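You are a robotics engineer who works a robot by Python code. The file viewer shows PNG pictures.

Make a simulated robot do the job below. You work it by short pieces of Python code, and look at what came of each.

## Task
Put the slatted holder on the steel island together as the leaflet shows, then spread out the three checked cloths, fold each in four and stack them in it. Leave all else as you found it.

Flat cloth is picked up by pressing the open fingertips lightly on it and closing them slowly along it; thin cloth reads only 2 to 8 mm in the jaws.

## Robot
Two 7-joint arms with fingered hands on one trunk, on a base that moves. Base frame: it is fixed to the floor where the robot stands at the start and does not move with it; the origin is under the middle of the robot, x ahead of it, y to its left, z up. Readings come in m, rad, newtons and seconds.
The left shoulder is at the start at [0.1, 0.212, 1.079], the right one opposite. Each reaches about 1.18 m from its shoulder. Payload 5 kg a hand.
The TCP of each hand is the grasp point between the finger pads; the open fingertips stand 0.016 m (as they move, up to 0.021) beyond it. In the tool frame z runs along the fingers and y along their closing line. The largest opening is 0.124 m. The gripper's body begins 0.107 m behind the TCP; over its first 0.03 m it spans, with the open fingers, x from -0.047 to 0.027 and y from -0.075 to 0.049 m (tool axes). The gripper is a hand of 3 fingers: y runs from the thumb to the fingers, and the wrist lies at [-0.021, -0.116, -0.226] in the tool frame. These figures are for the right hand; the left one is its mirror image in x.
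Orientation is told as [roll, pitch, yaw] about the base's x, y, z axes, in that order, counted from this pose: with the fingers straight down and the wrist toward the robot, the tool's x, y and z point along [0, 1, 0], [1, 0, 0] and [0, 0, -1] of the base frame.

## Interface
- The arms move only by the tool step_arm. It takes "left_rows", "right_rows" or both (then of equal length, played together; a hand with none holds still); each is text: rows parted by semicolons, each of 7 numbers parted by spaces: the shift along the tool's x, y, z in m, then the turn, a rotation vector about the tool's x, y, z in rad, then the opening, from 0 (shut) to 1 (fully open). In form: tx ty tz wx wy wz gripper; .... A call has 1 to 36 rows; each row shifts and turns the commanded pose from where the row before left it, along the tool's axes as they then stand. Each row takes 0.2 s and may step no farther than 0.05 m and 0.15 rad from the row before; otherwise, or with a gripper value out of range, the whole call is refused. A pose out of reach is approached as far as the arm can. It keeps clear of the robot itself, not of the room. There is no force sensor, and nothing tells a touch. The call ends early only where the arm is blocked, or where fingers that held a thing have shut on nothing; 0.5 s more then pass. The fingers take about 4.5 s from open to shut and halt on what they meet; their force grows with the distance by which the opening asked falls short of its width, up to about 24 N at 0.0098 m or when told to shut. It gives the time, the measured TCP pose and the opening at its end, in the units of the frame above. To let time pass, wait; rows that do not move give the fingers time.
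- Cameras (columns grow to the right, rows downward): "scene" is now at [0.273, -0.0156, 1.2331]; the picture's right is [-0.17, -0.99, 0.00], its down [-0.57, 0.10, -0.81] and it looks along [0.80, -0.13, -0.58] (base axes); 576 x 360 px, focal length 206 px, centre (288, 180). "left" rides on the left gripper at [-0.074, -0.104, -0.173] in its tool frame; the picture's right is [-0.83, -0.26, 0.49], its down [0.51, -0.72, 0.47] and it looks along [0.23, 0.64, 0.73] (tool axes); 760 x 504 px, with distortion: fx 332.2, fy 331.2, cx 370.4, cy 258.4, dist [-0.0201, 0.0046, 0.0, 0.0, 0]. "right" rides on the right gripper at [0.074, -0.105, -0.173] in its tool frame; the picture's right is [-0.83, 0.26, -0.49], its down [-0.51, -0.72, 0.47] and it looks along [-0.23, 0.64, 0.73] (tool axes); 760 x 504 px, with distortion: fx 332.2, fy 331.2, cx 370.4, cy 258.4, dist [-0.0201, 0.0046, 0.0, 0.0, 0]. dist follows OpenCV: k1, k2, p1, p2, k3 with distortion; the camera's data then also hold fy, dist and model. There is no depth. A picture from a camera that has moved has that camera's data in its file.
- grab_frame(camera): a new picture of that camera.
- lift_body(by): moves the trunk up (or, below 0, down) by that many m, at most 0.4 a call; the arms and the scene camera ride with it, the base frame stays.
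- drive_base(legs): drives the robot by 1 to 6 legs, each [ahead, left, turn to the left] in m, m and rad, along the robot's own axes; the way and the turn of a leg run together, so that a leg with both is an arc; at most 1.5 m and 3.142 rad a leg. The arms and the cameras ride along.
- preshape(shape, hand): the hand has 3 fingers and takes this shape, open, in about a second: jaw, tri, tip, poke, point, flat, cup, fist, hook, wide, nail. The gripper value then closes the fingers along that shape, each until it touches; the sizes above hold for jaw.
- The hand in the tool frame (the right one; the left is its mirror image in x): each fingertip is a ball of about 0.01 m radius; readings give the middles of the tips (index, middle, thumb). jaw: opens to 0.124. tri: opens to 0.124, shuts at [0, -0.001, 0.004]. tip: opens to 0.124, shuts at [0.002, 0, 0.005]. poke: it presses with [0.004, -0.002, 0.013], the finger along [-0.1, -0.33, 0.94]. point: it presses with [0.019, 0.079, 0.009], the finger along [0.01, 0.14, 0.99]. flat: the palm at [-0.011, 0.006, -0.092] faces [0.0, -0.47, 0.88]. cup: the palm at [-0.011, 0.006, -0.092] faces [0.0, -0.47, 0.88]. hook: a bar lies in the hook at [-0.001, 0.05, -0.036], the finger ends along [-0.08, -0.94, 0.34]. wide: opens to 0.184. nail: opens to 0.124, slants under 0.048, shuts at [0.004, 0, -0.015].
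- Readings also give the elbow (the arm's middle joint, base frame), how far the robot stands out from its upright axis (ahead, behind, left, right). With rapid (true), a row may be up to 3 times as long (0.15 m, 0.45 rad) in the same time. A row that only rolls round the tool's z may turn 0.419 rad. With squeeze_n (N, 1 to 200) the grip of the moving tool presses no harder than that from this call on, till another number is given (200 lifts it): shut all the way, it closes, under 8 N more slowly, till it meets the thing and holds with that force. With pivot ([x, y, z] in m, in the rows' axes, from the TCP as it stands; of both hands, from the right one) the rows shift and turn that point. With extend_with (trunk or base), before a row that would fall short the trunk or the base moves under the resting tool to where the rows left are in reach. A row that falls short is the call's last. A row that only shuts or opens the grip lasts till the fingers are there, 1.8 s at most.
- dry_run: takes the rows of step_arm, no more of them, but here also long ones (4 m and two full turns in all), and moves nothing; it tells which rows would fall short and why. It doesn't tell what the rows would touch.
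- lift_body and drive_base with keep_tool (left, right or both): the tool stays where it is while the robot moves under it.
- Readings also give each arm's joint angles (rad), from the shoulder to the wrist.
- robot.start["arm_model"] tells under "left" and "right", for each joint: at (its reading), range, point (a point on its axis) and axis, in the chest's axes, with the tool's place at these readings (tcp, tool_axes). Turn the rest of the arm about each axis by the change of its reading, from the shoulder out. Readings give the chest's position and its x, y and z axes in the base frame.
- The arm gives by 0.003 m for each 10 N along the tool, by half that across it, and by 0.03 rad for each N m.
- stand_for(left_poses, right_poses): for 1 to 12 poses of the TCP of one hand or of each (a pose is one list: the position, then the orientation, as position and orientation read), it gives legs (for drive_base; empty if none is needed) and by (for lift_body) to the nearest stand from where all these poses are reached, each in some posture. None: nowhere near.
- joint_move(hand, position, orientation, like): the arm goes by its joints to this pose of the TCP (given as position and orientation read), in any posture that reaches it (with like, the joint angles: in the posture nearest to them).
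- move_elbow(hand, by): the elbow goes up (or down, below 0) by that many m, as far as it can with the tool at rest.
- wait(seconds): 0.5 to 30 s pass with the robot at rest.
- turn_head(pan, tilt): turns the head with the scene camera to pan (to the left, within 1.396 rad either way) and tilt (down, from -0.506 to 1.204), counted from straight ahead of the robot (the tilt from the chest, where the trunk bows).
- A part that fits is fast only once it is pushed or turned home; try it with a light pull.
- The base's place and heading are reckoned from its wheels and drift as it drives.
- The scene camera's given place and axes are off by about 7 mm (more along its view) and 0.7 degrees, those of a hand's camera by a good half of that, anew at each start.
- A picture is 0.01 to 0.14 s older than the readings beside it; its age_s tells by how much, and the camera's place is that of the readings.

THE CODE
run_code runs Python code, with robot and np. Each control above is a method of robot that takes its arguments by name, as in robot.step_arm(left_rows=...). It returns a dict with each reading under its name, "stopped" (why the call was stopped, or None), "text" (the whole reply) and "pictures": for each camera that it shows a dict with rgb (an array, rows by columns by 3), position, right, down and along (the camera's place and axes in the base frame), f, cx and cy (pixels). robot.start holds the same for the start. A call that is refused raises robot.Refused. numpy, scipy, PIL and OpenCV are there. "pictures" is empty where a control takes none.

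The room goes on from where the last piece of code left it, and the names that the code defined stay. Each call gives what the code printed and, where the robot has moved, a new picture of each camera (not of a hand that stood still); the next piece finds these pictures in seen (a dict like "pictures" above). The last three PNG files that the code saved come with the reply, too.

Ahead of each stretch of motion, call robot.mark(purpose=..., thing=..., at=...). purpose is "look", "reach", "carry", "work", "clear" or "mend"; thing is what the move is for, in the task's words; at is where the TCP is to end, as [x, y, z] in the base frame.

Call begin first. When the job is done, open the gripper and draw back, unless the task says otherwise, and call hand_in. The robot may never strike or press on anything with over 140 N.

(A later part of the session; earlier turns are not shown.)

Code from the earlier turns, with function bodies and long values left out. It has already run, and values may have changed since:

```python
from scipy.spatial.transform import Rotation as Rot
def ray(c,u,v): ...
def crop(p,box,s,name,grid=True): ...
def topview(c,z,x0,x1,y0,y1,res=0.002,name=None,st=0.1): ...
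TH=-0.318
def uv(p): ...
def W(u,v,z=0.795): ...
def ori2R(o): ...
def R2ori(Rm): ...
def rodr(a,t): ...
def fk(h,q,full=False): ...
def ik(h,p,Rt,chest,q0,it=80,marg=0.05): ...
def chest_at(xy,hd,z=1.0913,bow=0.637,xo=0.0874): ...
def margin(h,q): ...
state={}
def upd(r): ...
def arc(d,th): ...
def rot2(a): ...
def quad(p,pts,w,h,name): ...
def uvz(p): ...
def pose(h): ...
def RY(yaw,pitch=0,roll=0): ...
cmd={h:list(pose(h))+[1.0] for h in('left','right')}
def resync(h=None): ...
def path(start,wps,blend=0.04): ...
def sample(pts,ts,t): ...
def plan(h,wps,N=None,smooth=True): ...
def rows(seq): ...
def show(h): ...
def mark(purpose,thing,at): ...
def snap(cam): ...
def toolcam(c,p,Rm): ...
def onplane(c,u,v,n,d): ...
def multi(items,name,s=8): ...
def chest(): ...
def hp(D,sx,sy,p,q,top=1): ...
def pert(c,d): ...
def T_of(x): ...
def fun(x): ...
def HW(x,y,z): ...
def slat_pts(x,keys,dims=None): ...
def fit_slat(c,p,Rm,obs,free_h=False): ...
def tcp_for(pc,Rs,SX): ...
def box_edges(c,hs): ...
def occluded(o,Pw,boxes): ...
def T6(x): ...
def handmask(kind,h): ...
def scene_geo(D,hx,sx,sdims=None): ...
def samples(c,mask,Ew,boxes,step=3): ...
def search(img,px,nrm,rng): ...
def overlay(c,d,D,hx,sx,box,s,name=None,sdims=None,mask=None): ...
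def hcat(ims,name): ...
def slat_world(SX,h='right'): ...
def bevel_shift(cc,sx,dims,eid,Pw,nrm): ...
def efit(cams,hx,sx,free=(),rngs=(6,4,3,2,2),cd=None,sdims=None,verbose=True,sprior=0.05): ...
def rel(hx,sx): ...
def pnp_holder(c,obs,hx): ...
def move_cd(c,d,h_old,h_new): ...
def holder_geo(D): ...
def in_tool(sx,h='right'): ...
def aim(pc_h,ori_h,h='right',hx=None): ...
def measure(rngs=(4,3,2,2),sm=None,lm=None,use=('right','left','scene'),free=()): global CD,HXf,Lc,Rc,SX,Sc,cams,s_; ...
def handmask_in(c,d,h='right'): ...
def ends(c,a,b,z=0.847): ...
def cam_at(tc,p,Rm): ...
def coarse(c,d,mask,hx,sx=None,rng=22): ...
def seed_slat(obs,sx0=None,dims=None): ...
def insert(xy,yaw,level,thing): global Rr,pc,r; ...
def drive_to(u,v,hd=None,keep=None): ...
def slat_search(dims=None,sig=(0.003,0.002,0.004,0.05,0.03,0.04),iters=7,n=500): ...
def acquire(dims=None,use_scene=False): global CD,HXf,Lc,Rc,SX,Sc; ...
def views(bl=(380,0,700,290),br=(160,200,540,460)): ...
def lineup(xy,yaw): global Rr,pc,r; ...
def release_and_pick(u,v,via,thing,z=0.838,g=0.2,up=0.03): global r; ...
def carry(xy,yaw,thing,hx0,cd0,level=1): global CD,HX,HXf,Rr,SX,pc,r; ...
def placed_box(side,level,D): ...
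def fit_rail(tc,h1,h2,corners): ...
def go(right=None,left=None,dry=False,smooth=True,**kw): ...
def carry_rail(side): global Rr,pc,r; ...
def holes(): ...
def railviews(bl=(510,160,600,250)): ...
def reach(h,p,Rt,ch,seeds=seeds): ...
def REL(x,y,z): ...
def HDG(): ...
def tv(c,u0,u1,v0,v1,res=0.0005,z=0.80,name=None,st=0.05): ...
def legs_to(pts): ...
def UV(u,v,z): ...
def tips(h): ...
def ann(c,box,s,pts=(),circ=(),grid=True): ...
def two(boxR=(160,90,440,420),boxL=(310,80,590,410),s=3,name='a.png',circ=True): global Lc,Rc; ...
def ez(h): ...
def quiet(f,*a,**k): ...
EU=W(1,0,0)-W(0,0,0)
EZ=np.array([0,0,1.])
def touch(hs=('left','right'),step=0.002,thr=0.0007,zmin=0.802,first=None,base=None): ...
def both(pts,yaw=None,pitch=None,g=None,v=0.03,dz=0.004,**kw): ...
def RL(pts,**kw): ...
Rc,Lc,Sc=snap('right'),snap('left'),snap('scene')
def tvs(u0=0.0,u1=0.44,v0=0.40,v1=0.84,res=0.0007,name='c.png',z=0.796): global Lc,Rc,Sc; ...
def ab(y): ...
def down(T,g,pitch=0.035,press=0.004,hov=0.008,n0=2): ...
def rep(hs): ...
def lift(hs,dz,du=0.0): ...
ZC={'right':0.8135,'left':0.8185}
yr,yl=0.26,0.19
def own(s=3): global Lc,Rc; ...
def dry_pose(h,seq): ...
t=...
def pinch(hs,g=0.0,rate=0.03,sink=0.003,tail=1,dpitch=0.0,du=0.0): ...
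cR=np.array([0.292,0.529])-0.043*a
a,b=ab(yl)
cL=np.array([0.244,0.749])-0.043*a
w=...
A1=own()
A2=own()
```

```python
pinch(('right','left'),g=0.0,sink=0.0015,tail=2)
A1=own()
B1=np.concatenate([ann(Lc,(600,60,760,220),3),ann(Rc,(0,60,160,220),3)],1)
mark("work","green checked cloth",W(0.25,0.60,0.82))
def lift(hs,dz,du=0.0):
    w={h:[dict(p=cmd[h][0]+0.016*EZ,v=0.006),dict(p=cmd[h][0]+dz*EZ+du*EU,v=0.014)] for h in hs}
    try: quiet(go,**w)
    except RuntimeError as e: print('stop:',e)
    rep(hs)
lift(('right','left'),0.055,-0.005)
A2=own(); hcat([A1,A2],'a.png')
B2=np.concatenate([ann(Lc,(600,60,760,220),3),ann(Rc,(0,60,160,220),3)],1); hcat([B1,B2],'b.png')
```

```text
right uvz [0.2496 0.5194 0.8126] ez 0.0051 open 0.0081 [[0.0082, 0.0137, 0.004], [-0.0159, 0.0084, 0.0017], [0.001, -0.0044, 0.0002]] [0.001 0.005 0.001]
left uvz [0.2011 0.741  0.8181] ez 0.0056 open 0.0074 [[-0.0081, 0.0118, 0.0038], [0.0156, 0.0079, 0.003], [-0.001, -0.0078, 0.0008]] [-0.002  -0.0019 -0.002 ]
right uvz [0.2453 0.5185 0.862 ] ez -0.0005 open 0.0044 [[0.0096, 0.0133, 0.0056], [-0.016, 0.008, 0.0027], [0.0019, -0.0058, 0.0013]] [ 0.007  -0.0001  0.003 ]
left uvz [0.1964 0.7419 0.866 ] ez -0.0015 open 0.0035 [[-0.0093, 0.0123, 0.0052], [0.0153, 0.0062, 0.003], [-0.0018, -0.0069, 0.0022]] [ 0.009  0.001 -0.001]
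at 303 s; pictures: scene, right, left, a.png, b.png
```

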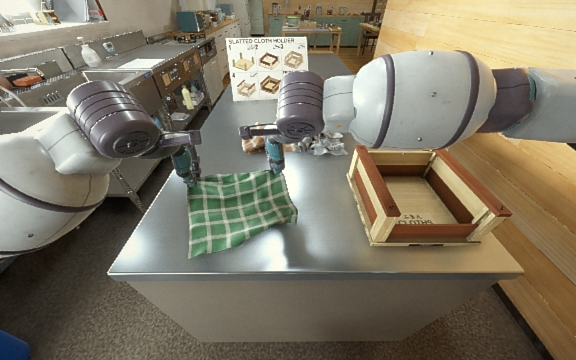

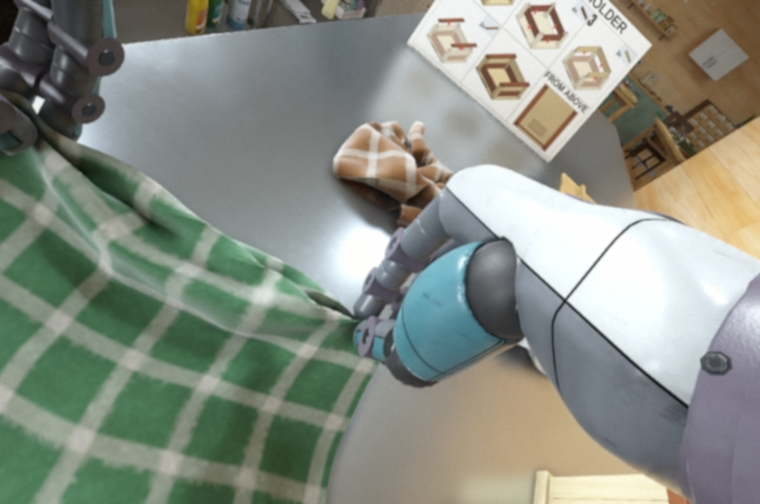

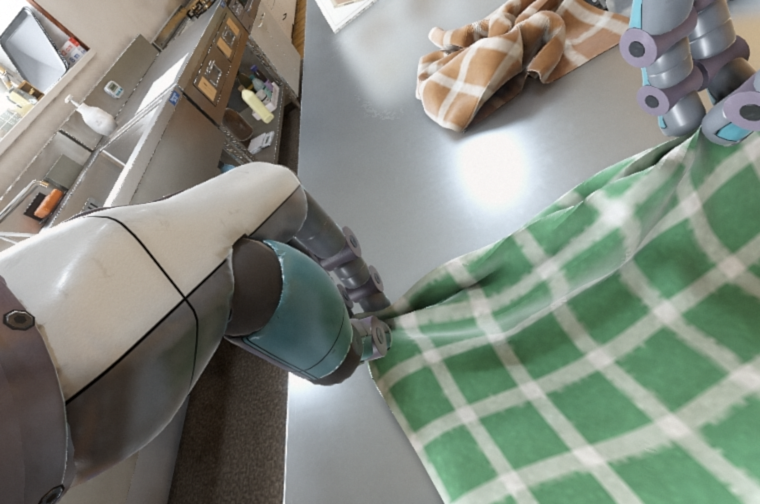

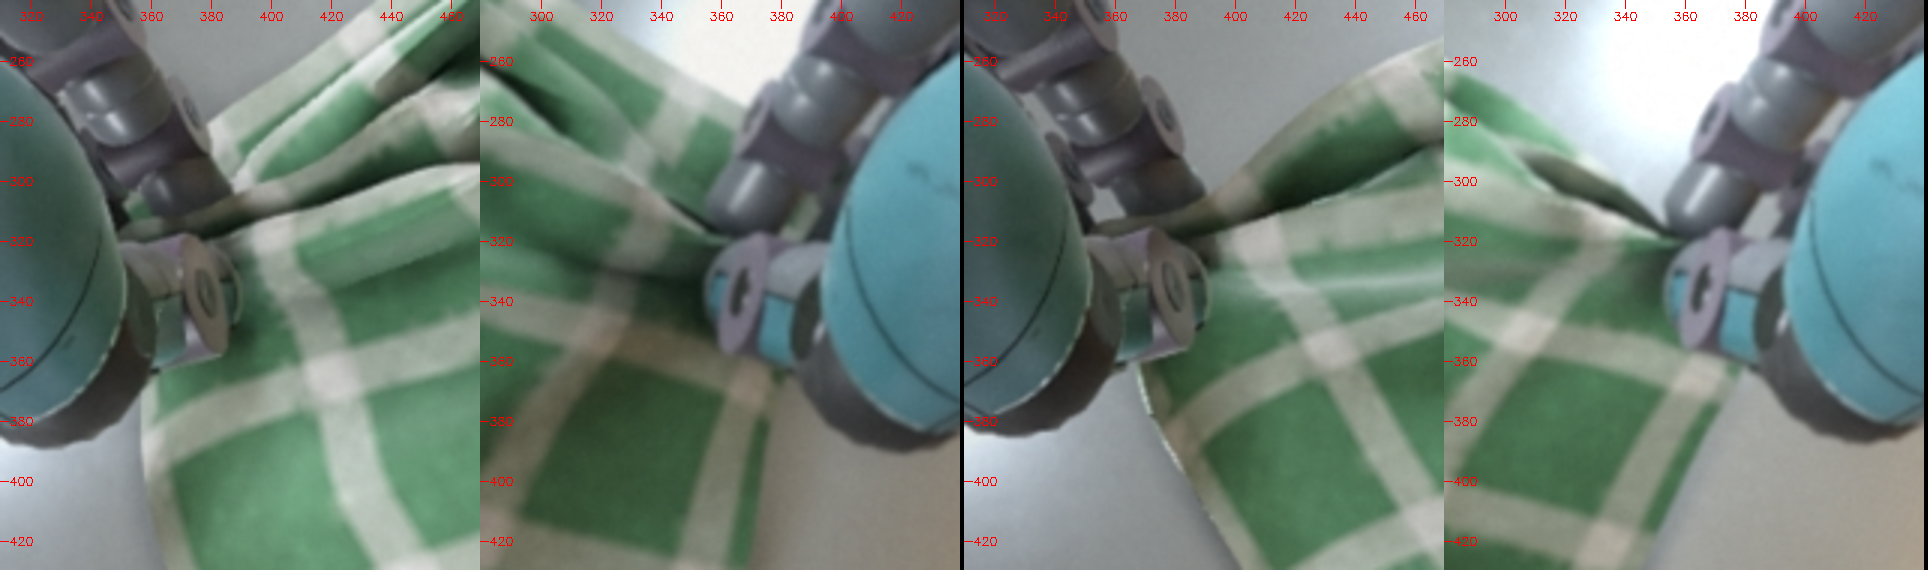

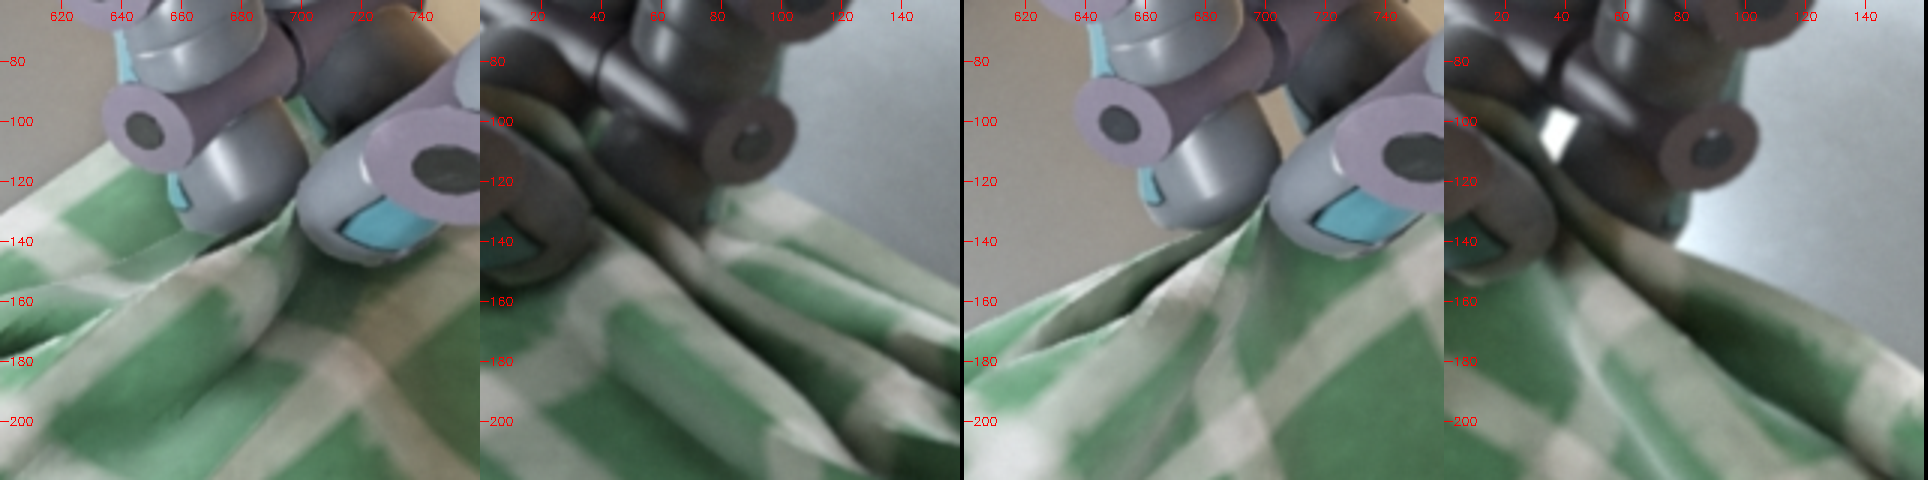

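```python
pts=[((0.215,0.50,0.92),(0.185,0.727,0.924),dict(n=4,R_r=RY(TH+0.18,0),R_l=RY(TH+0.08,0))),
     ((0.165,0.468,1.0),(0.165,0.698,1.004),dict(n=5,R_r=RY(TH+0.08,0),R_l=RY(TH-0.08,0)))]
r=RL(pts)
for h,s,y in(('right',1,-0.02),('left',-1,0.225),('left',-1,0.18)):
  for pit in(-0.55,-0.7):
    for yaw in(0.2,0.35,0.5):
        res=[]
        for x in(0.62,0.66,0.70,0.74):
            t=dry_pose(h,[(REL(0.75,y,0.9),RY(HDG()+s*yaw,0)),(REL(x,y,0.795),RY(HDG()+s*yaw,pit))])
            res.append('#' if 'every row' in t else '.')
        print(h,y,pit,yaw,''.join(res))
```

```text
right t 305.7 p [0.9385 0.1898 0.9992] uv [0.1655 0.468 ] ori [ 0.     0.003 -0.241] open 0.0044 err [ 0.0004 -0.0001 -0.0008] aerr [ 0.0007  0.0029 -0.003 ] q [2.52, 0.684, -1.552, 2.199, -1.887, 1.518, -1.693]
left t 305.7 p [1.0113 0.4087 1.003 ] uv [0.1662 0.6987] ori [-0.003  0.007 -0.393] open 0.0012 err [ 0.0013  0.0003 -0.001 ] aerr [-0.0001  0.0076  0.005 ] q [1.848, 0.974, -0.747, 2.264, 1.157, -1.78, 0.963]
right -0.02 -0.55 0.2 ....
right -0.02 -0.55 0.35 ....
right -0.02 -0.55 0.5 ####
right -0.02 -0.7 0.2 ....
right -0.02 -0.7 0.35 ....
right -0.02 -0.7 0.5 .###
left 0.225 -0.55 0.2 ####
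left 0.225 -0.55 0.35 ####
left 0.225 -0.55 0.5 ####
left 0.225 -0.7 0.2 ####
left 0.225 -0.7 0.35 ####
left 0.225 -0.7 0.5 ####
left 0.18 -0.55 0.2 .###
left 0.18 -0.55 0.35 ####
left 0.18 -0.55 0.5 ####
left 0.18 -0.7 0.2 .###
left 0.18 -0.7 0.35 ####
left 0.18 -0.7 0.5 ####
at 307 s; pictures: scene, right, left
```

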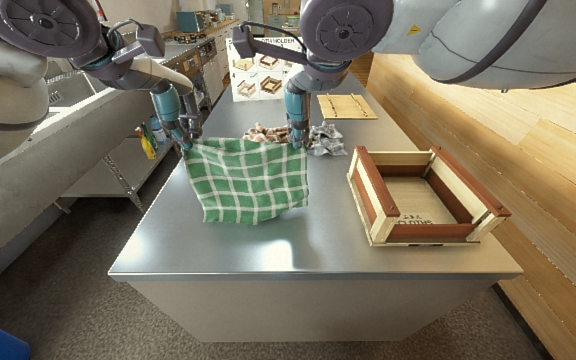

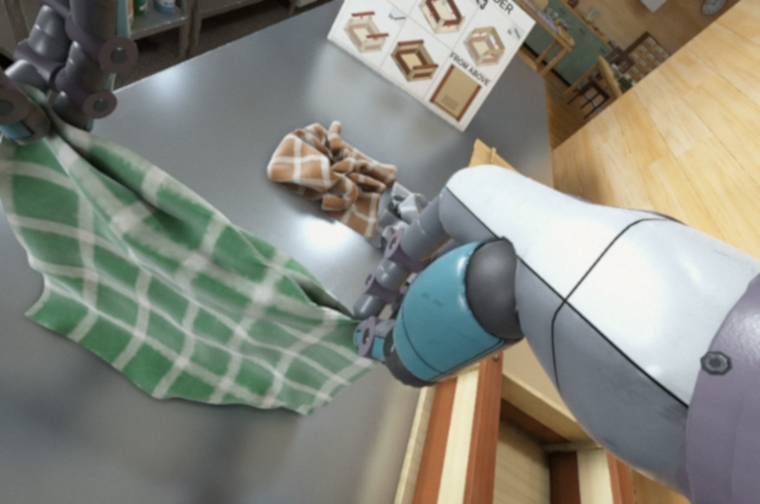

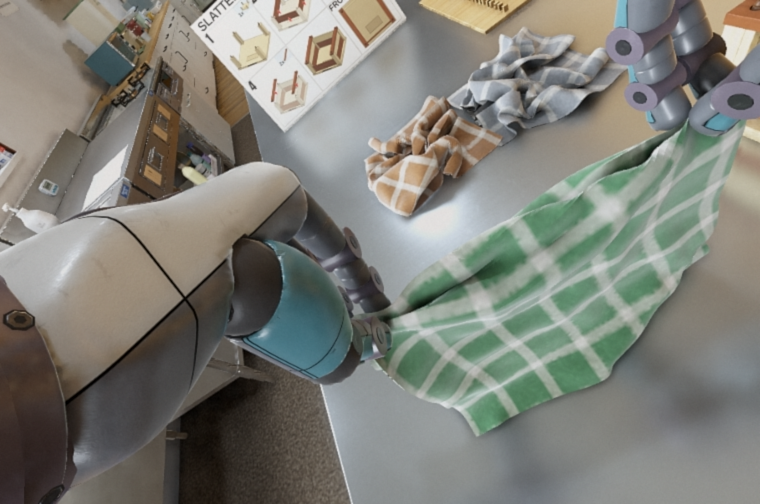

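```python
keepc={h:list(cmd[h]) for h in cmd}
r=drive_to(-0.70,0.575,0.0,keep='both')
print(uvz(state['left_elbow']),uvz(state['right_elbow']))
for h in cmd: cmd[h][2]=0.0
pts=[((0.11,0.464,1.025),(0.11,0.694,1.029),dict(n=3)),
     ((-0.02,0.46,1.02),(-0.02,0.69,1.024),dict(n=5)),
     ((-0.045,0.46,0.98),(-0.045,0.69,0.984),dict(n=2)),
     ((-0.035,0.46,0.94),(-0.035,0.69,0.944),dict(n=2))]
d=RL(pts,dry=True)
if 'every row' in d['text']: r=RL(pts)
```

```text
base [-0.6945  0.5784] -0.0040000000000000036
right t 311.9 p [0.9437 0.1879 0.9991] uv [0.171  0.4678] ori [ 0.003  0.002 -0.239] open 0.0044 err [0. 0. 0.] aerr [0. 0. 0.] q [2.44, 0.684, -1.581, 1.669, -1.894, 1.293, -2.185]
left t 311.9 p [1.0153 0.406  1.003 ] uv [0.1708 0.6974] ori [-0.003  0.007 -0.391] open 0.0012 err [0. 0. 0.] aerr [0. 0. 0.] q [1.993, 0.585, -0.925, 1.669, 0.929, -1.663, 0.754]
[-0.1832  1.0271  1.0099] [-0.2113  0.0894  1.1669]
12 every row is in reach
right t 315.1 p [0.745  0.245  0.9389] uv [-0.0356  0.4599] ori [ 0.002  0.005 -0.239] open 0.0044 err [-0.0006  0.0001 -0.0011] aerr [-0.0003  0.0032  0.    ] q [2.438, 0.915, -1.607, 2.26, -1.988, 1.407, -1.831]
left t 315.1 p [0.8175 0.4633 0.9434] uv [-0.035  0.69 ] ori [-0.003  0.012 -0.391] open 0.0012 err [ 0.     -0.     -0.0006] aerr [0.0019 0.0046 0.    ] q [1.93, 0.819, -1.011, 2.255, 1.023, -1.745, 1.148]
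at 315 s; pictures: scene, right, left
```

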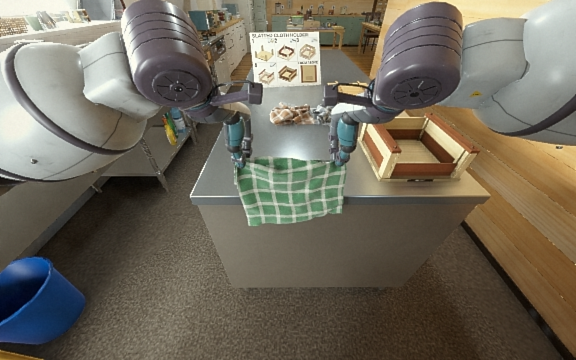

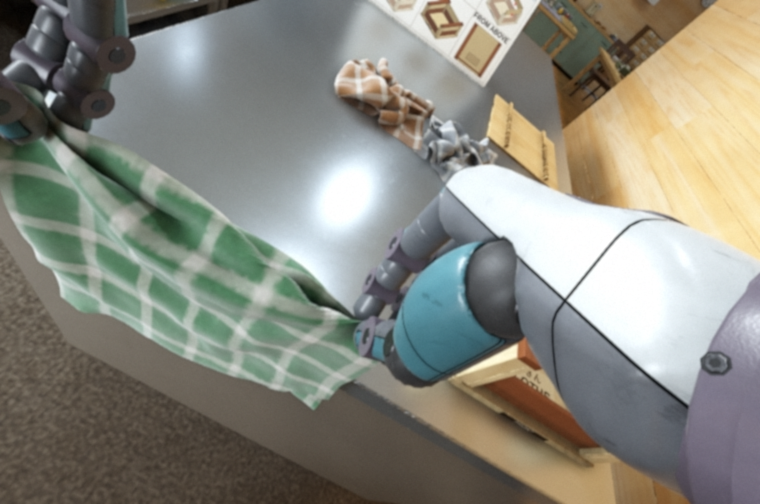

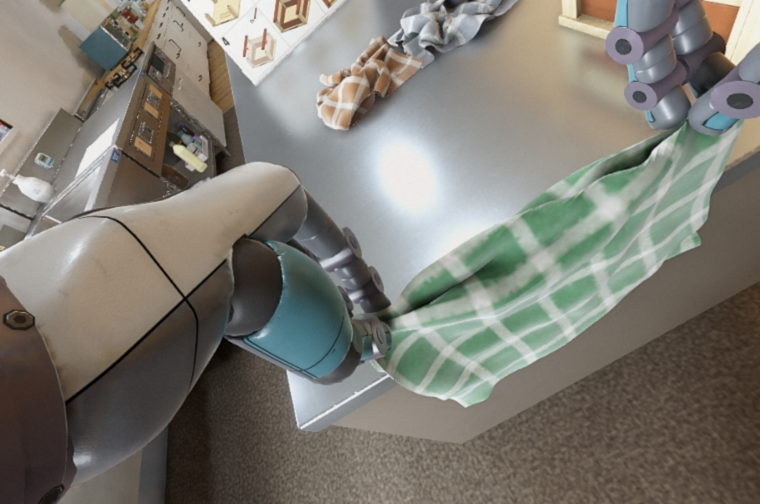

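```python
def onu(c,x,y,u):
    o,d=ray(c,x,y); t=(u-uv(o)[0])/(d@EU); return uvz(o+t*d)
Sc=seen['scene']
print(onu(Sc,249,225,-0.035),onu(Sc,342,213,-0.035),onu(Sc,295,222,-0.035))
pts=[((0.03,0.46,0.92),(0.03,0.69,0.924),dict(n=3)),
     ((0.105,0.46,0.875),(0.11,0.69,0.879),dict(n=4))]
r=RL(pts)
Sc=snap('scene'); crop(Sc,(210,130,380,240),8,'a.png')
```

```text
[-0.035   0.6966  0.6935] [-0.035   0.4171  0.7511] [-0.035   0.5538  0.7085]
right t 319.2 p [0.8788 0.2009 0.8745] uv [0.1053 0.4599] ori [ 0.002  0.007 -0.239] open 0.0044 err [ 0.0002 -0.0002 -0.0005] aerr [0.0002 0.0051 0.    ] q [2.316, 0.791, -1.655, 1.911, -2.077, 1.232, -1.997]
left t 319.2 p [0.9555 0.4174 0.8789] uv [0.1105 0.6895] ori [-0.002  0.012 -0.391] open 0.0012 err [ 0.0003 -0.0006 -0.0001] aerr [ 0.0028  0.0042 -0.    ] q [1.885, 0.717, -1.089, 1.894, 0.887, -1.531, 0.944]
at 320 s; pictures: scene, right, left, a.png
```

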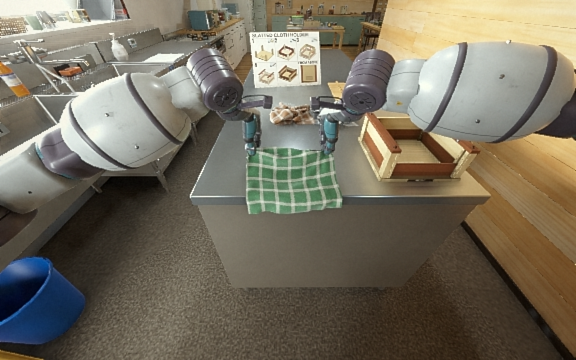

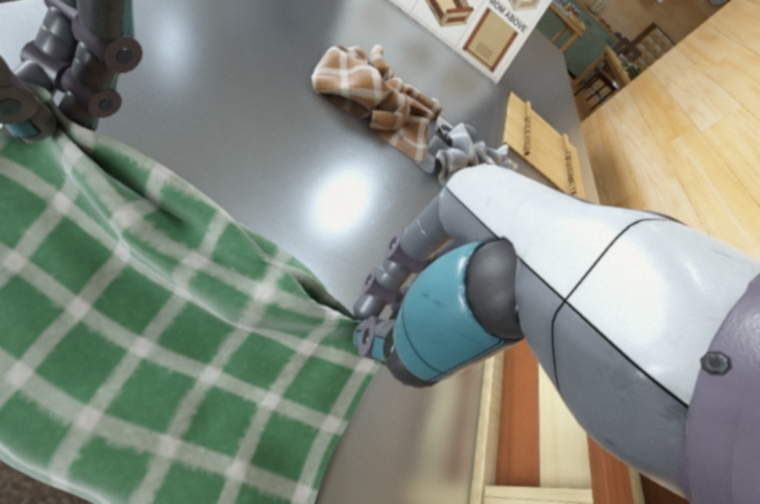

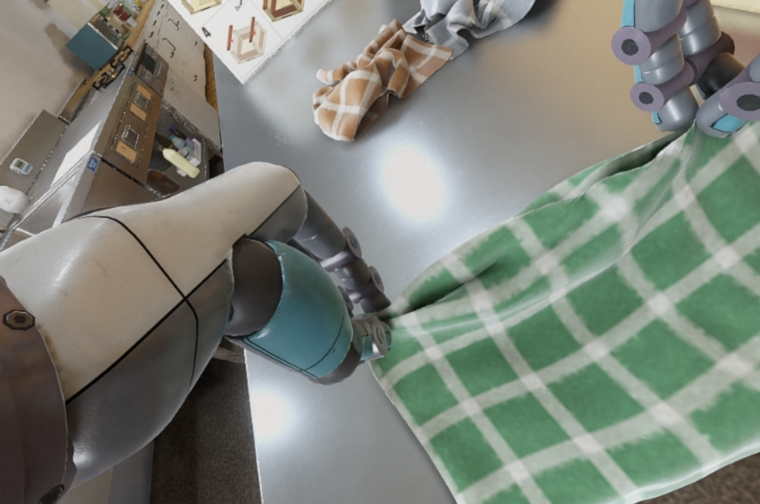

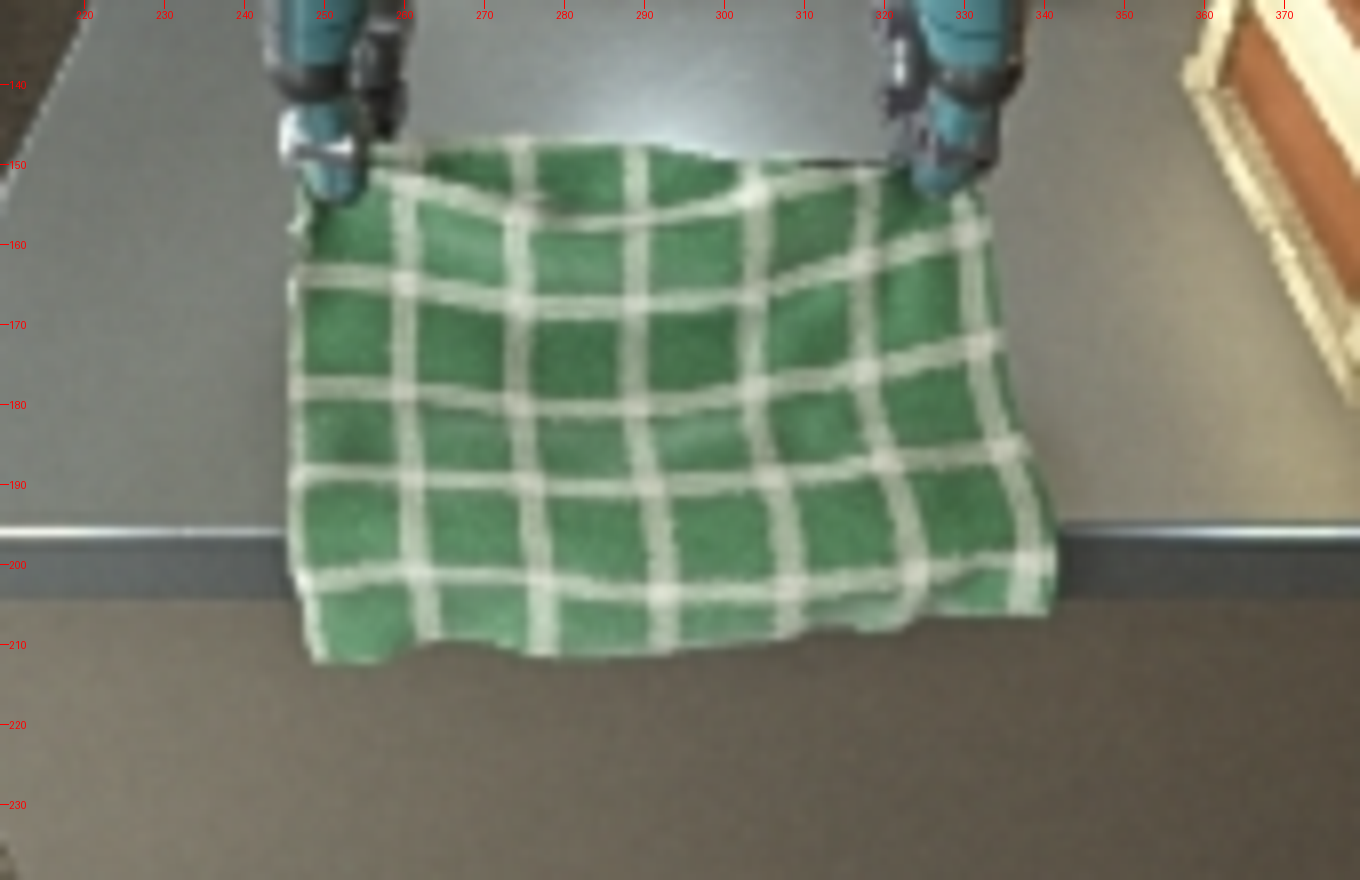

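```python
pts=[((0.14,0.46,0.85),(0.15,0.69,0.854),dict(n=3)),
     ((0.152,0.46,0.83),(0.166,0.69,0.834),dict(n=2))]
r=RL(pts)
Sc=snap('scene'); crop(Sc,(210,130,380,240),8,'a.png')
```

```text
right t 322.9 p [0.9241 0.1856 0.8295] uv [0.1531 0.4595] ori [ 0.003  0.002 -0.239] open 0.0044 err [ 0.0009 -0.0008 -0.0005] aerr [0. 0. 0.] q [2.26, 0.737, -1.686, 1.775, -2.117, 1.141, -2.035]
left t 322.9 p [1.0092 0.4001 0.8329] uv [0.1669 0.6899] ori [-0.002  0.009 -0.391] open 0.0012 err [ 0.0008 -0.0004 -0.0011] aerr [ 0.0017  0.0015 -0.    ] q [1.857, 0.663, -1.122, 1.73, 0.836, -1.419, 0.876]
at 323 s; pictures: scene, right, left, a.png
```

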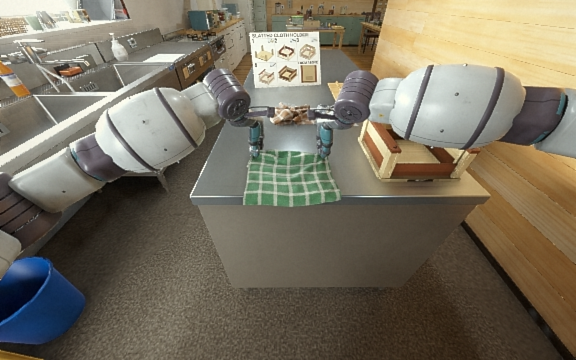

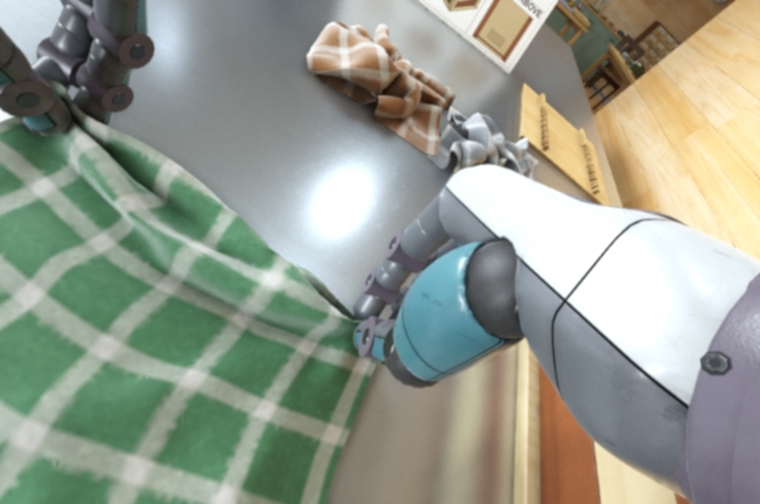

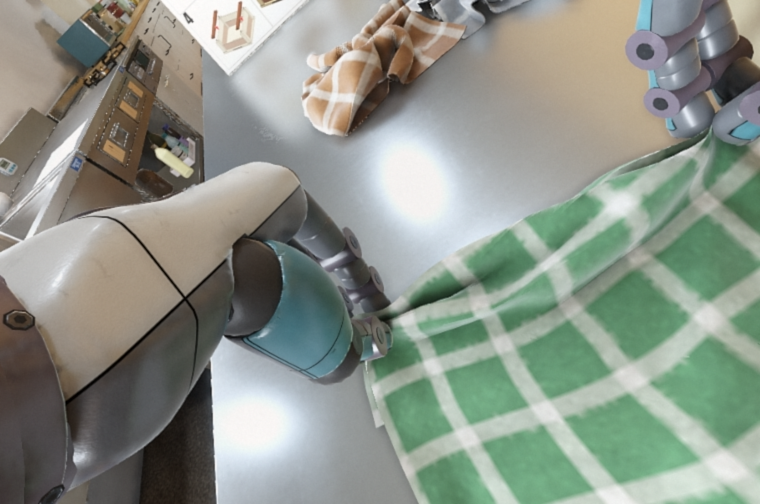

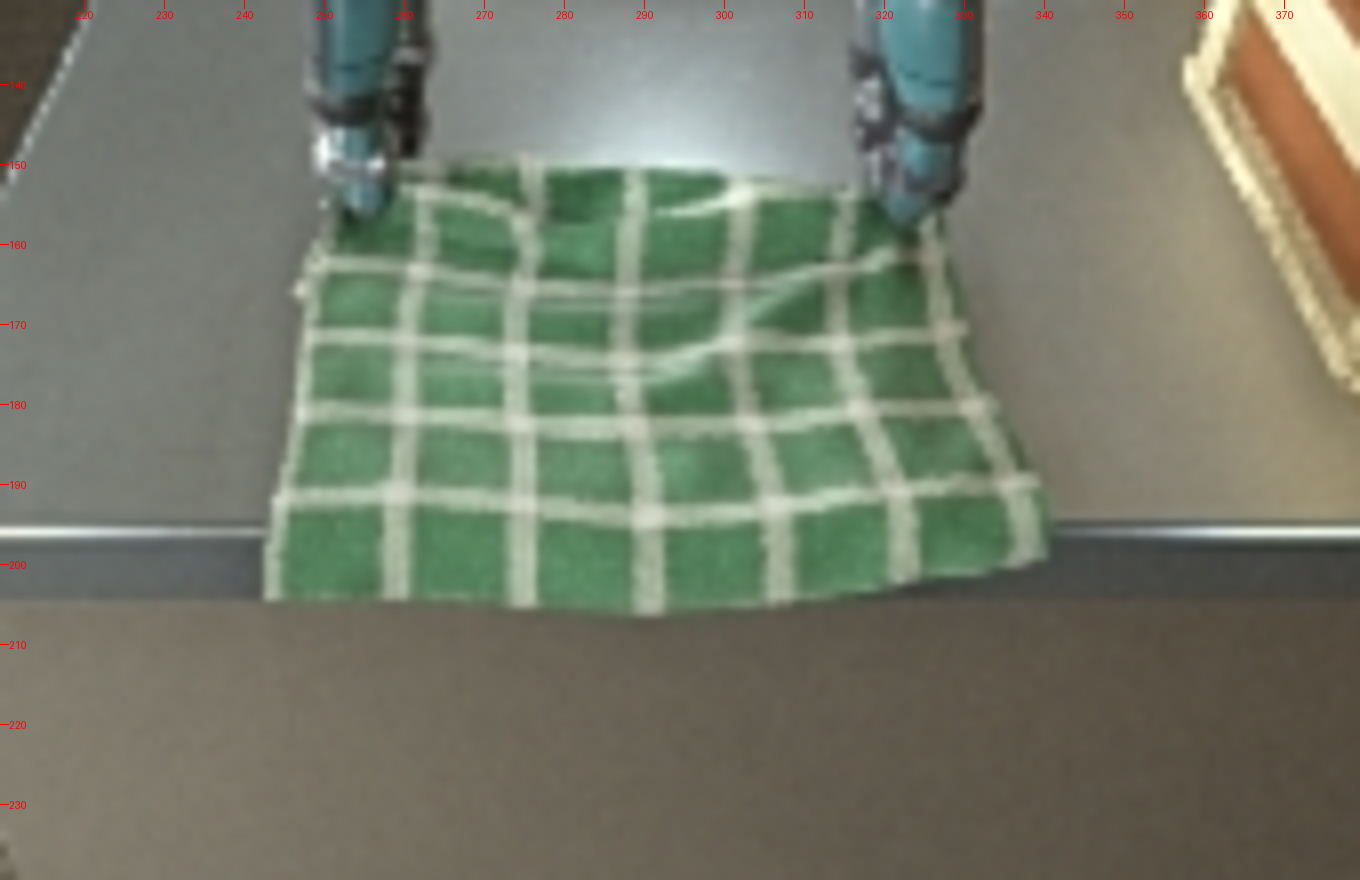

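```python
PS=-0.65; YS=0.35
mark("reach","green checked cloth",W(-0.03,0.56,0.80))
pts=[((0.152,0.46,0.83),(0.166,0.69,0.834),dict(n=3,g=0.14)),
     ((0.148,0.458,0.865),(0.16,0.69,0.869),dict(n=2,g=0.25)),
     ((0.03,0.445,0.875),(0.03,0.69,0.879),dict(n=5,g=0.5,R_r=RY(TH+0.3,-0.35),R_l=RY(TH-0.3,-0.35))),
     ((-0.03,0.447,0.83),(-0.03,0.682,0.834),dict(n=3,g=0.55,R_r=RY(TH+YS,PS),R_l=RY(TH-YS,PS)))]
d=RL(pts,dry=True)
if 'every row' in d['text']:
    r=RL(pts); tvs(u0=-0.10,u1=0.24,v0=0.38,v1=0.76,res=0.0006,z=0.799)
```

```text
13 every row is in reach
right t 328.8 p [0.7462 0.2308 0.8296] uv [-0.03    0.4468] ori [ 0.003 -0.651  0.033] open 0.0667 err [-0.0001 -0.0002 -0.0004] aerr [ 0.0024 -0.0009  0.0028] q [0.785, 0.625, -0.284, 2.445, -2.85, 1.026, -2.688]
left t 328.8 p [0.8206 0.4543 0.8327] uv [-0.0292  0.6824] ori [ 0.003 -0.652 -0.67 ] open 0.0673 err [ 0.0009  0.0001 -0.0013] aerr [ 0.0006 -0.003  -0.0002] q [1.407, 1.065, -1.08, 2.45, 0.005, -0.991, 1.223]
at 329 s; pictures: scene, right, left, c.png
```

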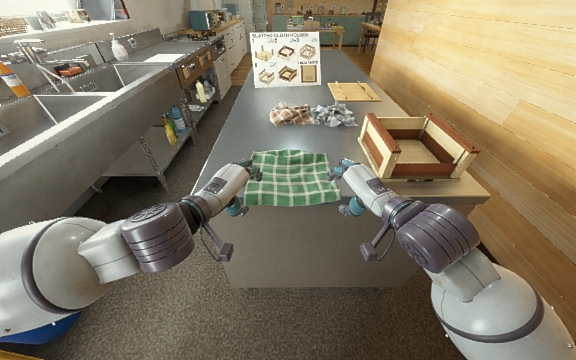

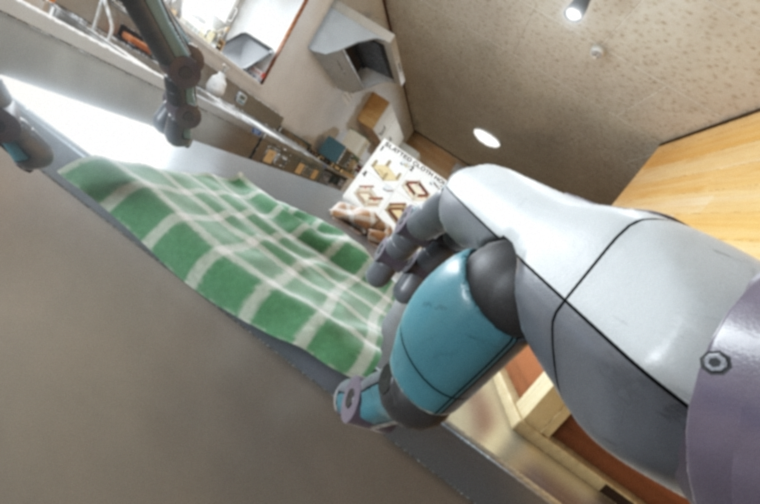

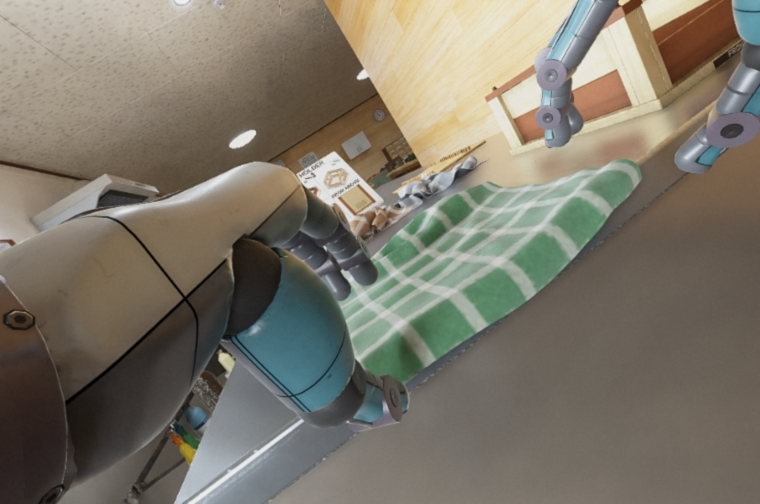

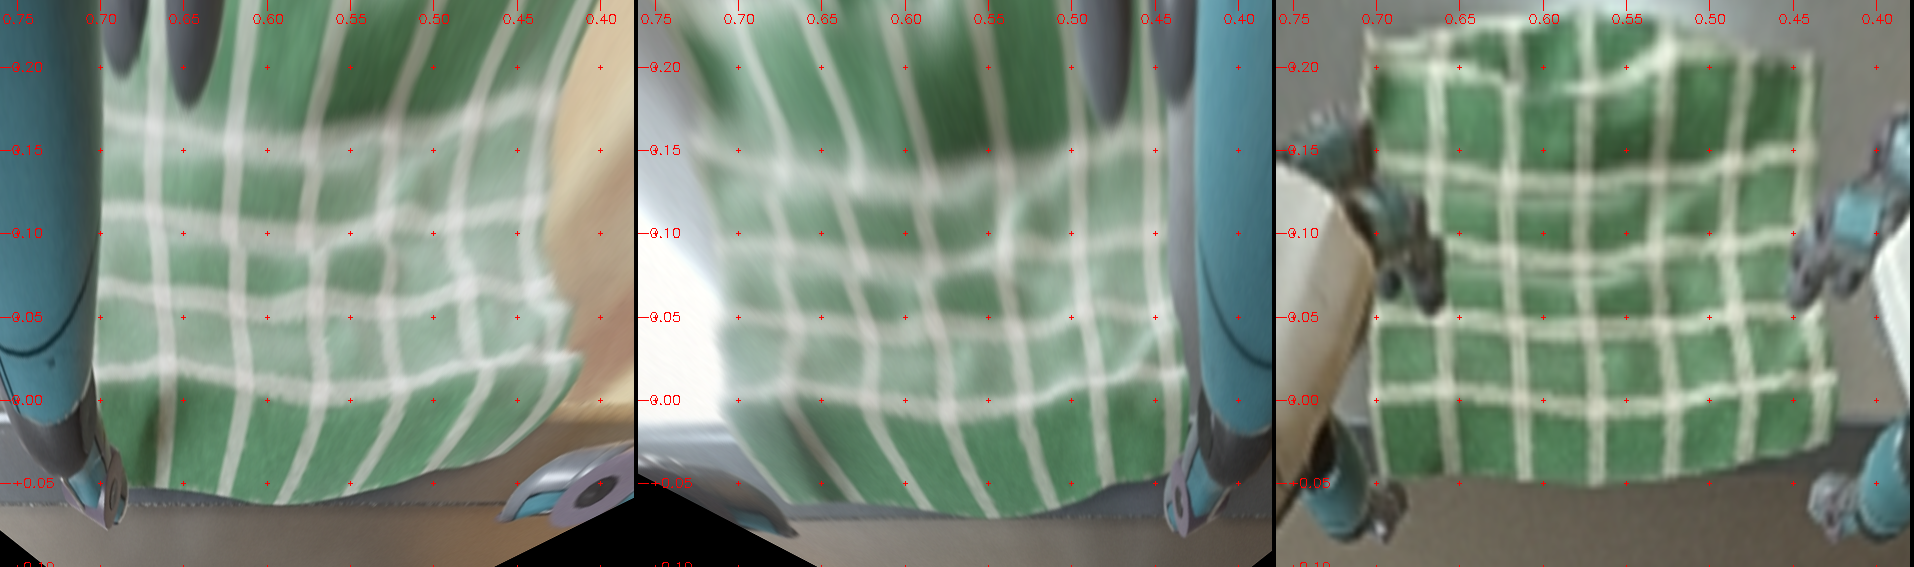

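```python
print(uvz(state['left_elbow']),uvz(state['right_elbow']))
print([uvz(t) for t in tips('left')],[uvz(t) for t in tips('right')])
def edgepts(u,z,v0=0.30,v1=0.86): return [W(u,v,z) for v in np.arange(v0,v1,0.02)]
T_=list(tips('left'))+list(tips('right'))
E_=edgepts(-0.012,0.797)
hcat([ann(Lc,(560,80,760,240),5,pts=E_,circ=T_),ann(Rc,(0,80,180,240),5,pts=E_,circ=T_)],'a.png')
hcat([ann(Lc,(260,280,460,470),4,pts=E_,circ=T_),ann(Rc,(280,280,500,470),4,pts=E_,circ=T_)],'b.png')
```

```text
[-0.4003  1.1904  0.902 ] [-0.5031  0.0923  0.692 ]
[array([0.0025, 0.6609, 0.8555]), array([0.0115, 0.6842, 0.855 ]), array([-0.0606,  0.6939,  0.8025])] [array([0.0015, 0.4679, 0.8512]), array([0.0103, 0.4448, 0.851 ]), array([-0.0609,  0.4355,  0.7992])]
at 329 s; pictures: a.png, b.png
```

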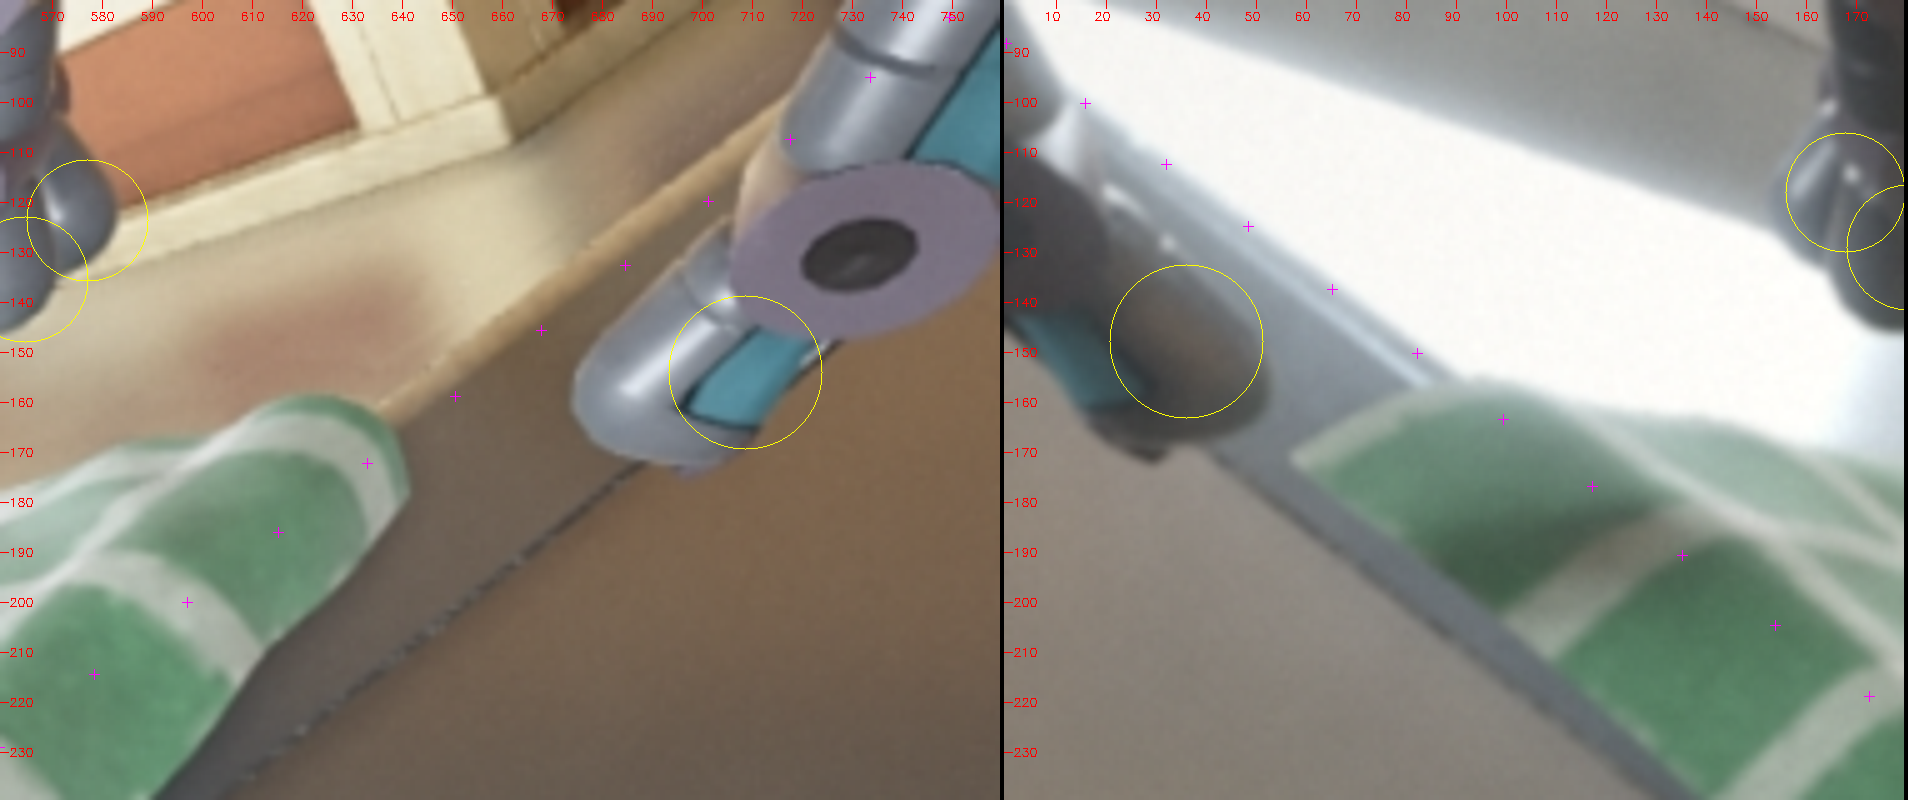

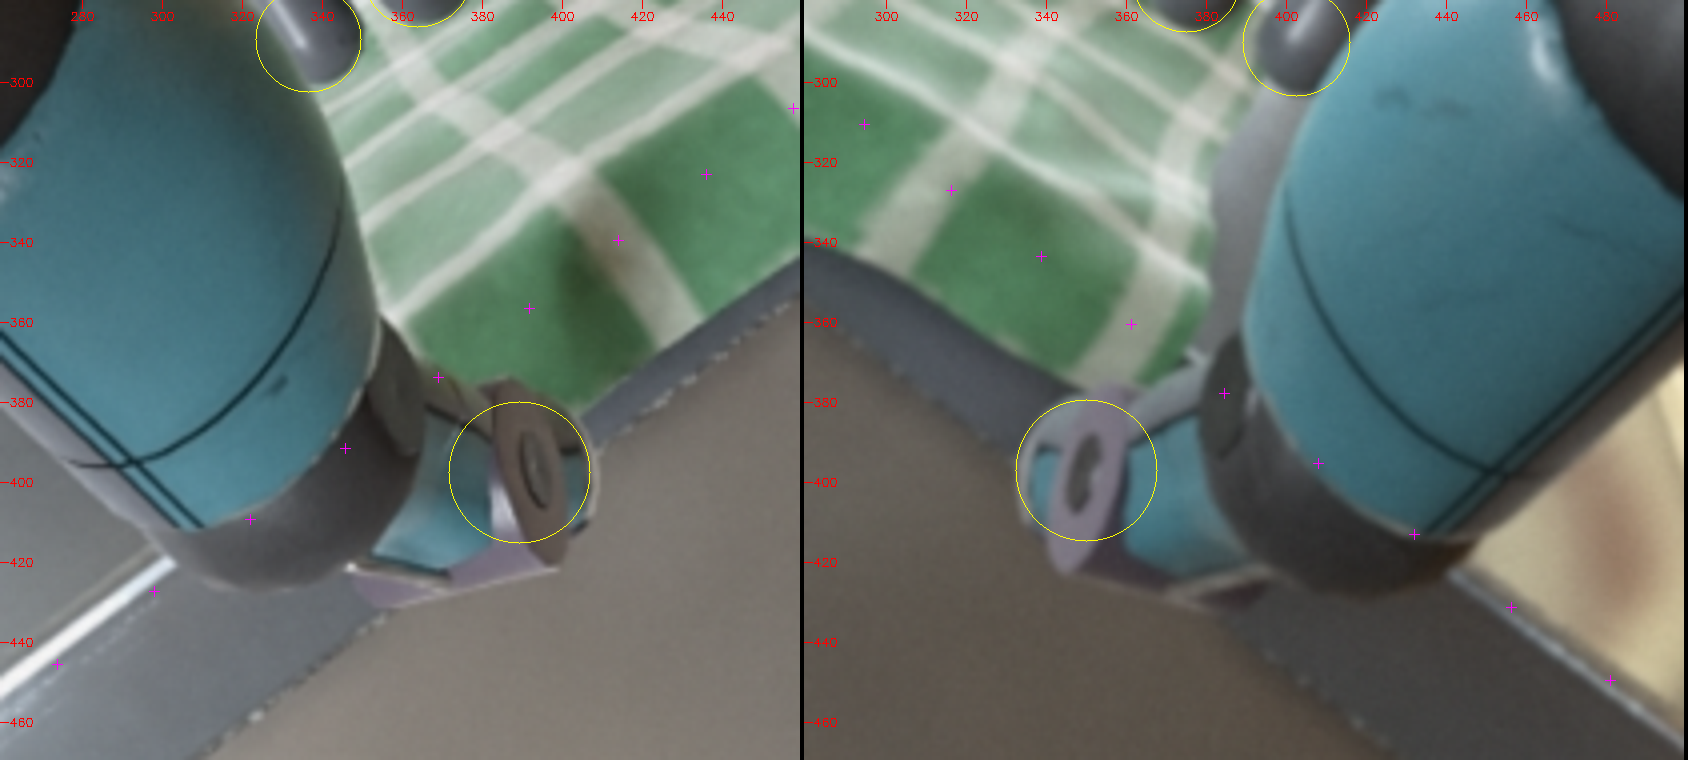

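```python
V1={'left':Lc,'right':Rc,'scene':Sc}
ZTAB={'right':0.7975,'left':0.801}
def tipm(g): return np.array([0,0.010+0.0615*g,0.005]),np.array([0,-(0.0105+0.0615*g),0.003])
def by_thumb(h,u,v,dz,g,pitch,yaw,**ex):
    s=1 if h=='right' else -1; Rm=RY(TH+s*yaw,pitch); f,t=tipm(g)
    return dict(p=W(u,v,ZTAB[h]+dz)-Rm@t,R=Rm,g=g,**ex)
def by_finger(h,u,v,dz,g,pitch,yaw,**ex):
    s=1 if h=='right' else -1; Rm=RY(TH+s*yaw,pitch); f,t=tipm(g)
    return dict(p=W(u,v,ZTAB[h]+dz)-Rm@f,R=Rm,g=g,**ex)
r=go(right=[by_thumb('right',-0.058,0.445,-0.040,0.66,PS,YS,n=4)],left=[by_thumb('left',-0.058,0.682,-0.040,0.66,PS,YS,n=4)])
Rc,Lc,Sc=snap('right'),snap('left'),snap('scene')
print([uvz(t) for t in tips('left')],[uvz(t) for t in tips('right')])
T_=list(tips('left'))+list(tips('right'))
hcat([ann(Lc,(560,40,760,200),5,pts=E_,circ=T_),ann(Rc,(0,40,180,200),5,pts=E_,circ=T_)],'a.png')
hcat([ann(Lc,(240,240,460,450),4,pts=E_,circ=T_),ann(Rc,(280,240,520,450),4,pts=E_,circ=T_)],'b.png')
crop(Sc,(210,150,380,240),8,'c.png')
```

```text
right t 330.1 p [0.7583 0.2388 0.7902] uv [-0.021   0.4582] ori [ 0.003 -0.654  0.033] open 0.0805 err [ 0.0004 -0.0003 -0.0006] aerr [ 0.0025 -0.0039  0.0028] q [0.691, 0.433, -0.215, 2.389, -2.855, 0.986, -2.909]
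left t 330.1 p [0.8241 0.4391 0.7938] uv [-0.0211  0.669 ] ori [ 0.    -0.649 -0.667] open 0.0814 err [ 0.0004  0.0002 -0.0005] aerr [0.0006 0.0008 0.001 ] q [1.353, 1.012, -1.108, 2.395, -0.089, -0.972, 1.243]
[array([0.0159, 0.6457, 0.8188]), array([0.0251, 0.6695, 0.8203]), array([-0.0587,  0.6825,  0.7592])] [array([0.0163, 0.4819, 0.816 ]), array([0.0249, 0.4575, 0.8168]), array([-0.056 ,  0.4451,  0.7556])]
at 330 s; pictures: scene, right, left, a.png, b.png, c.png
```

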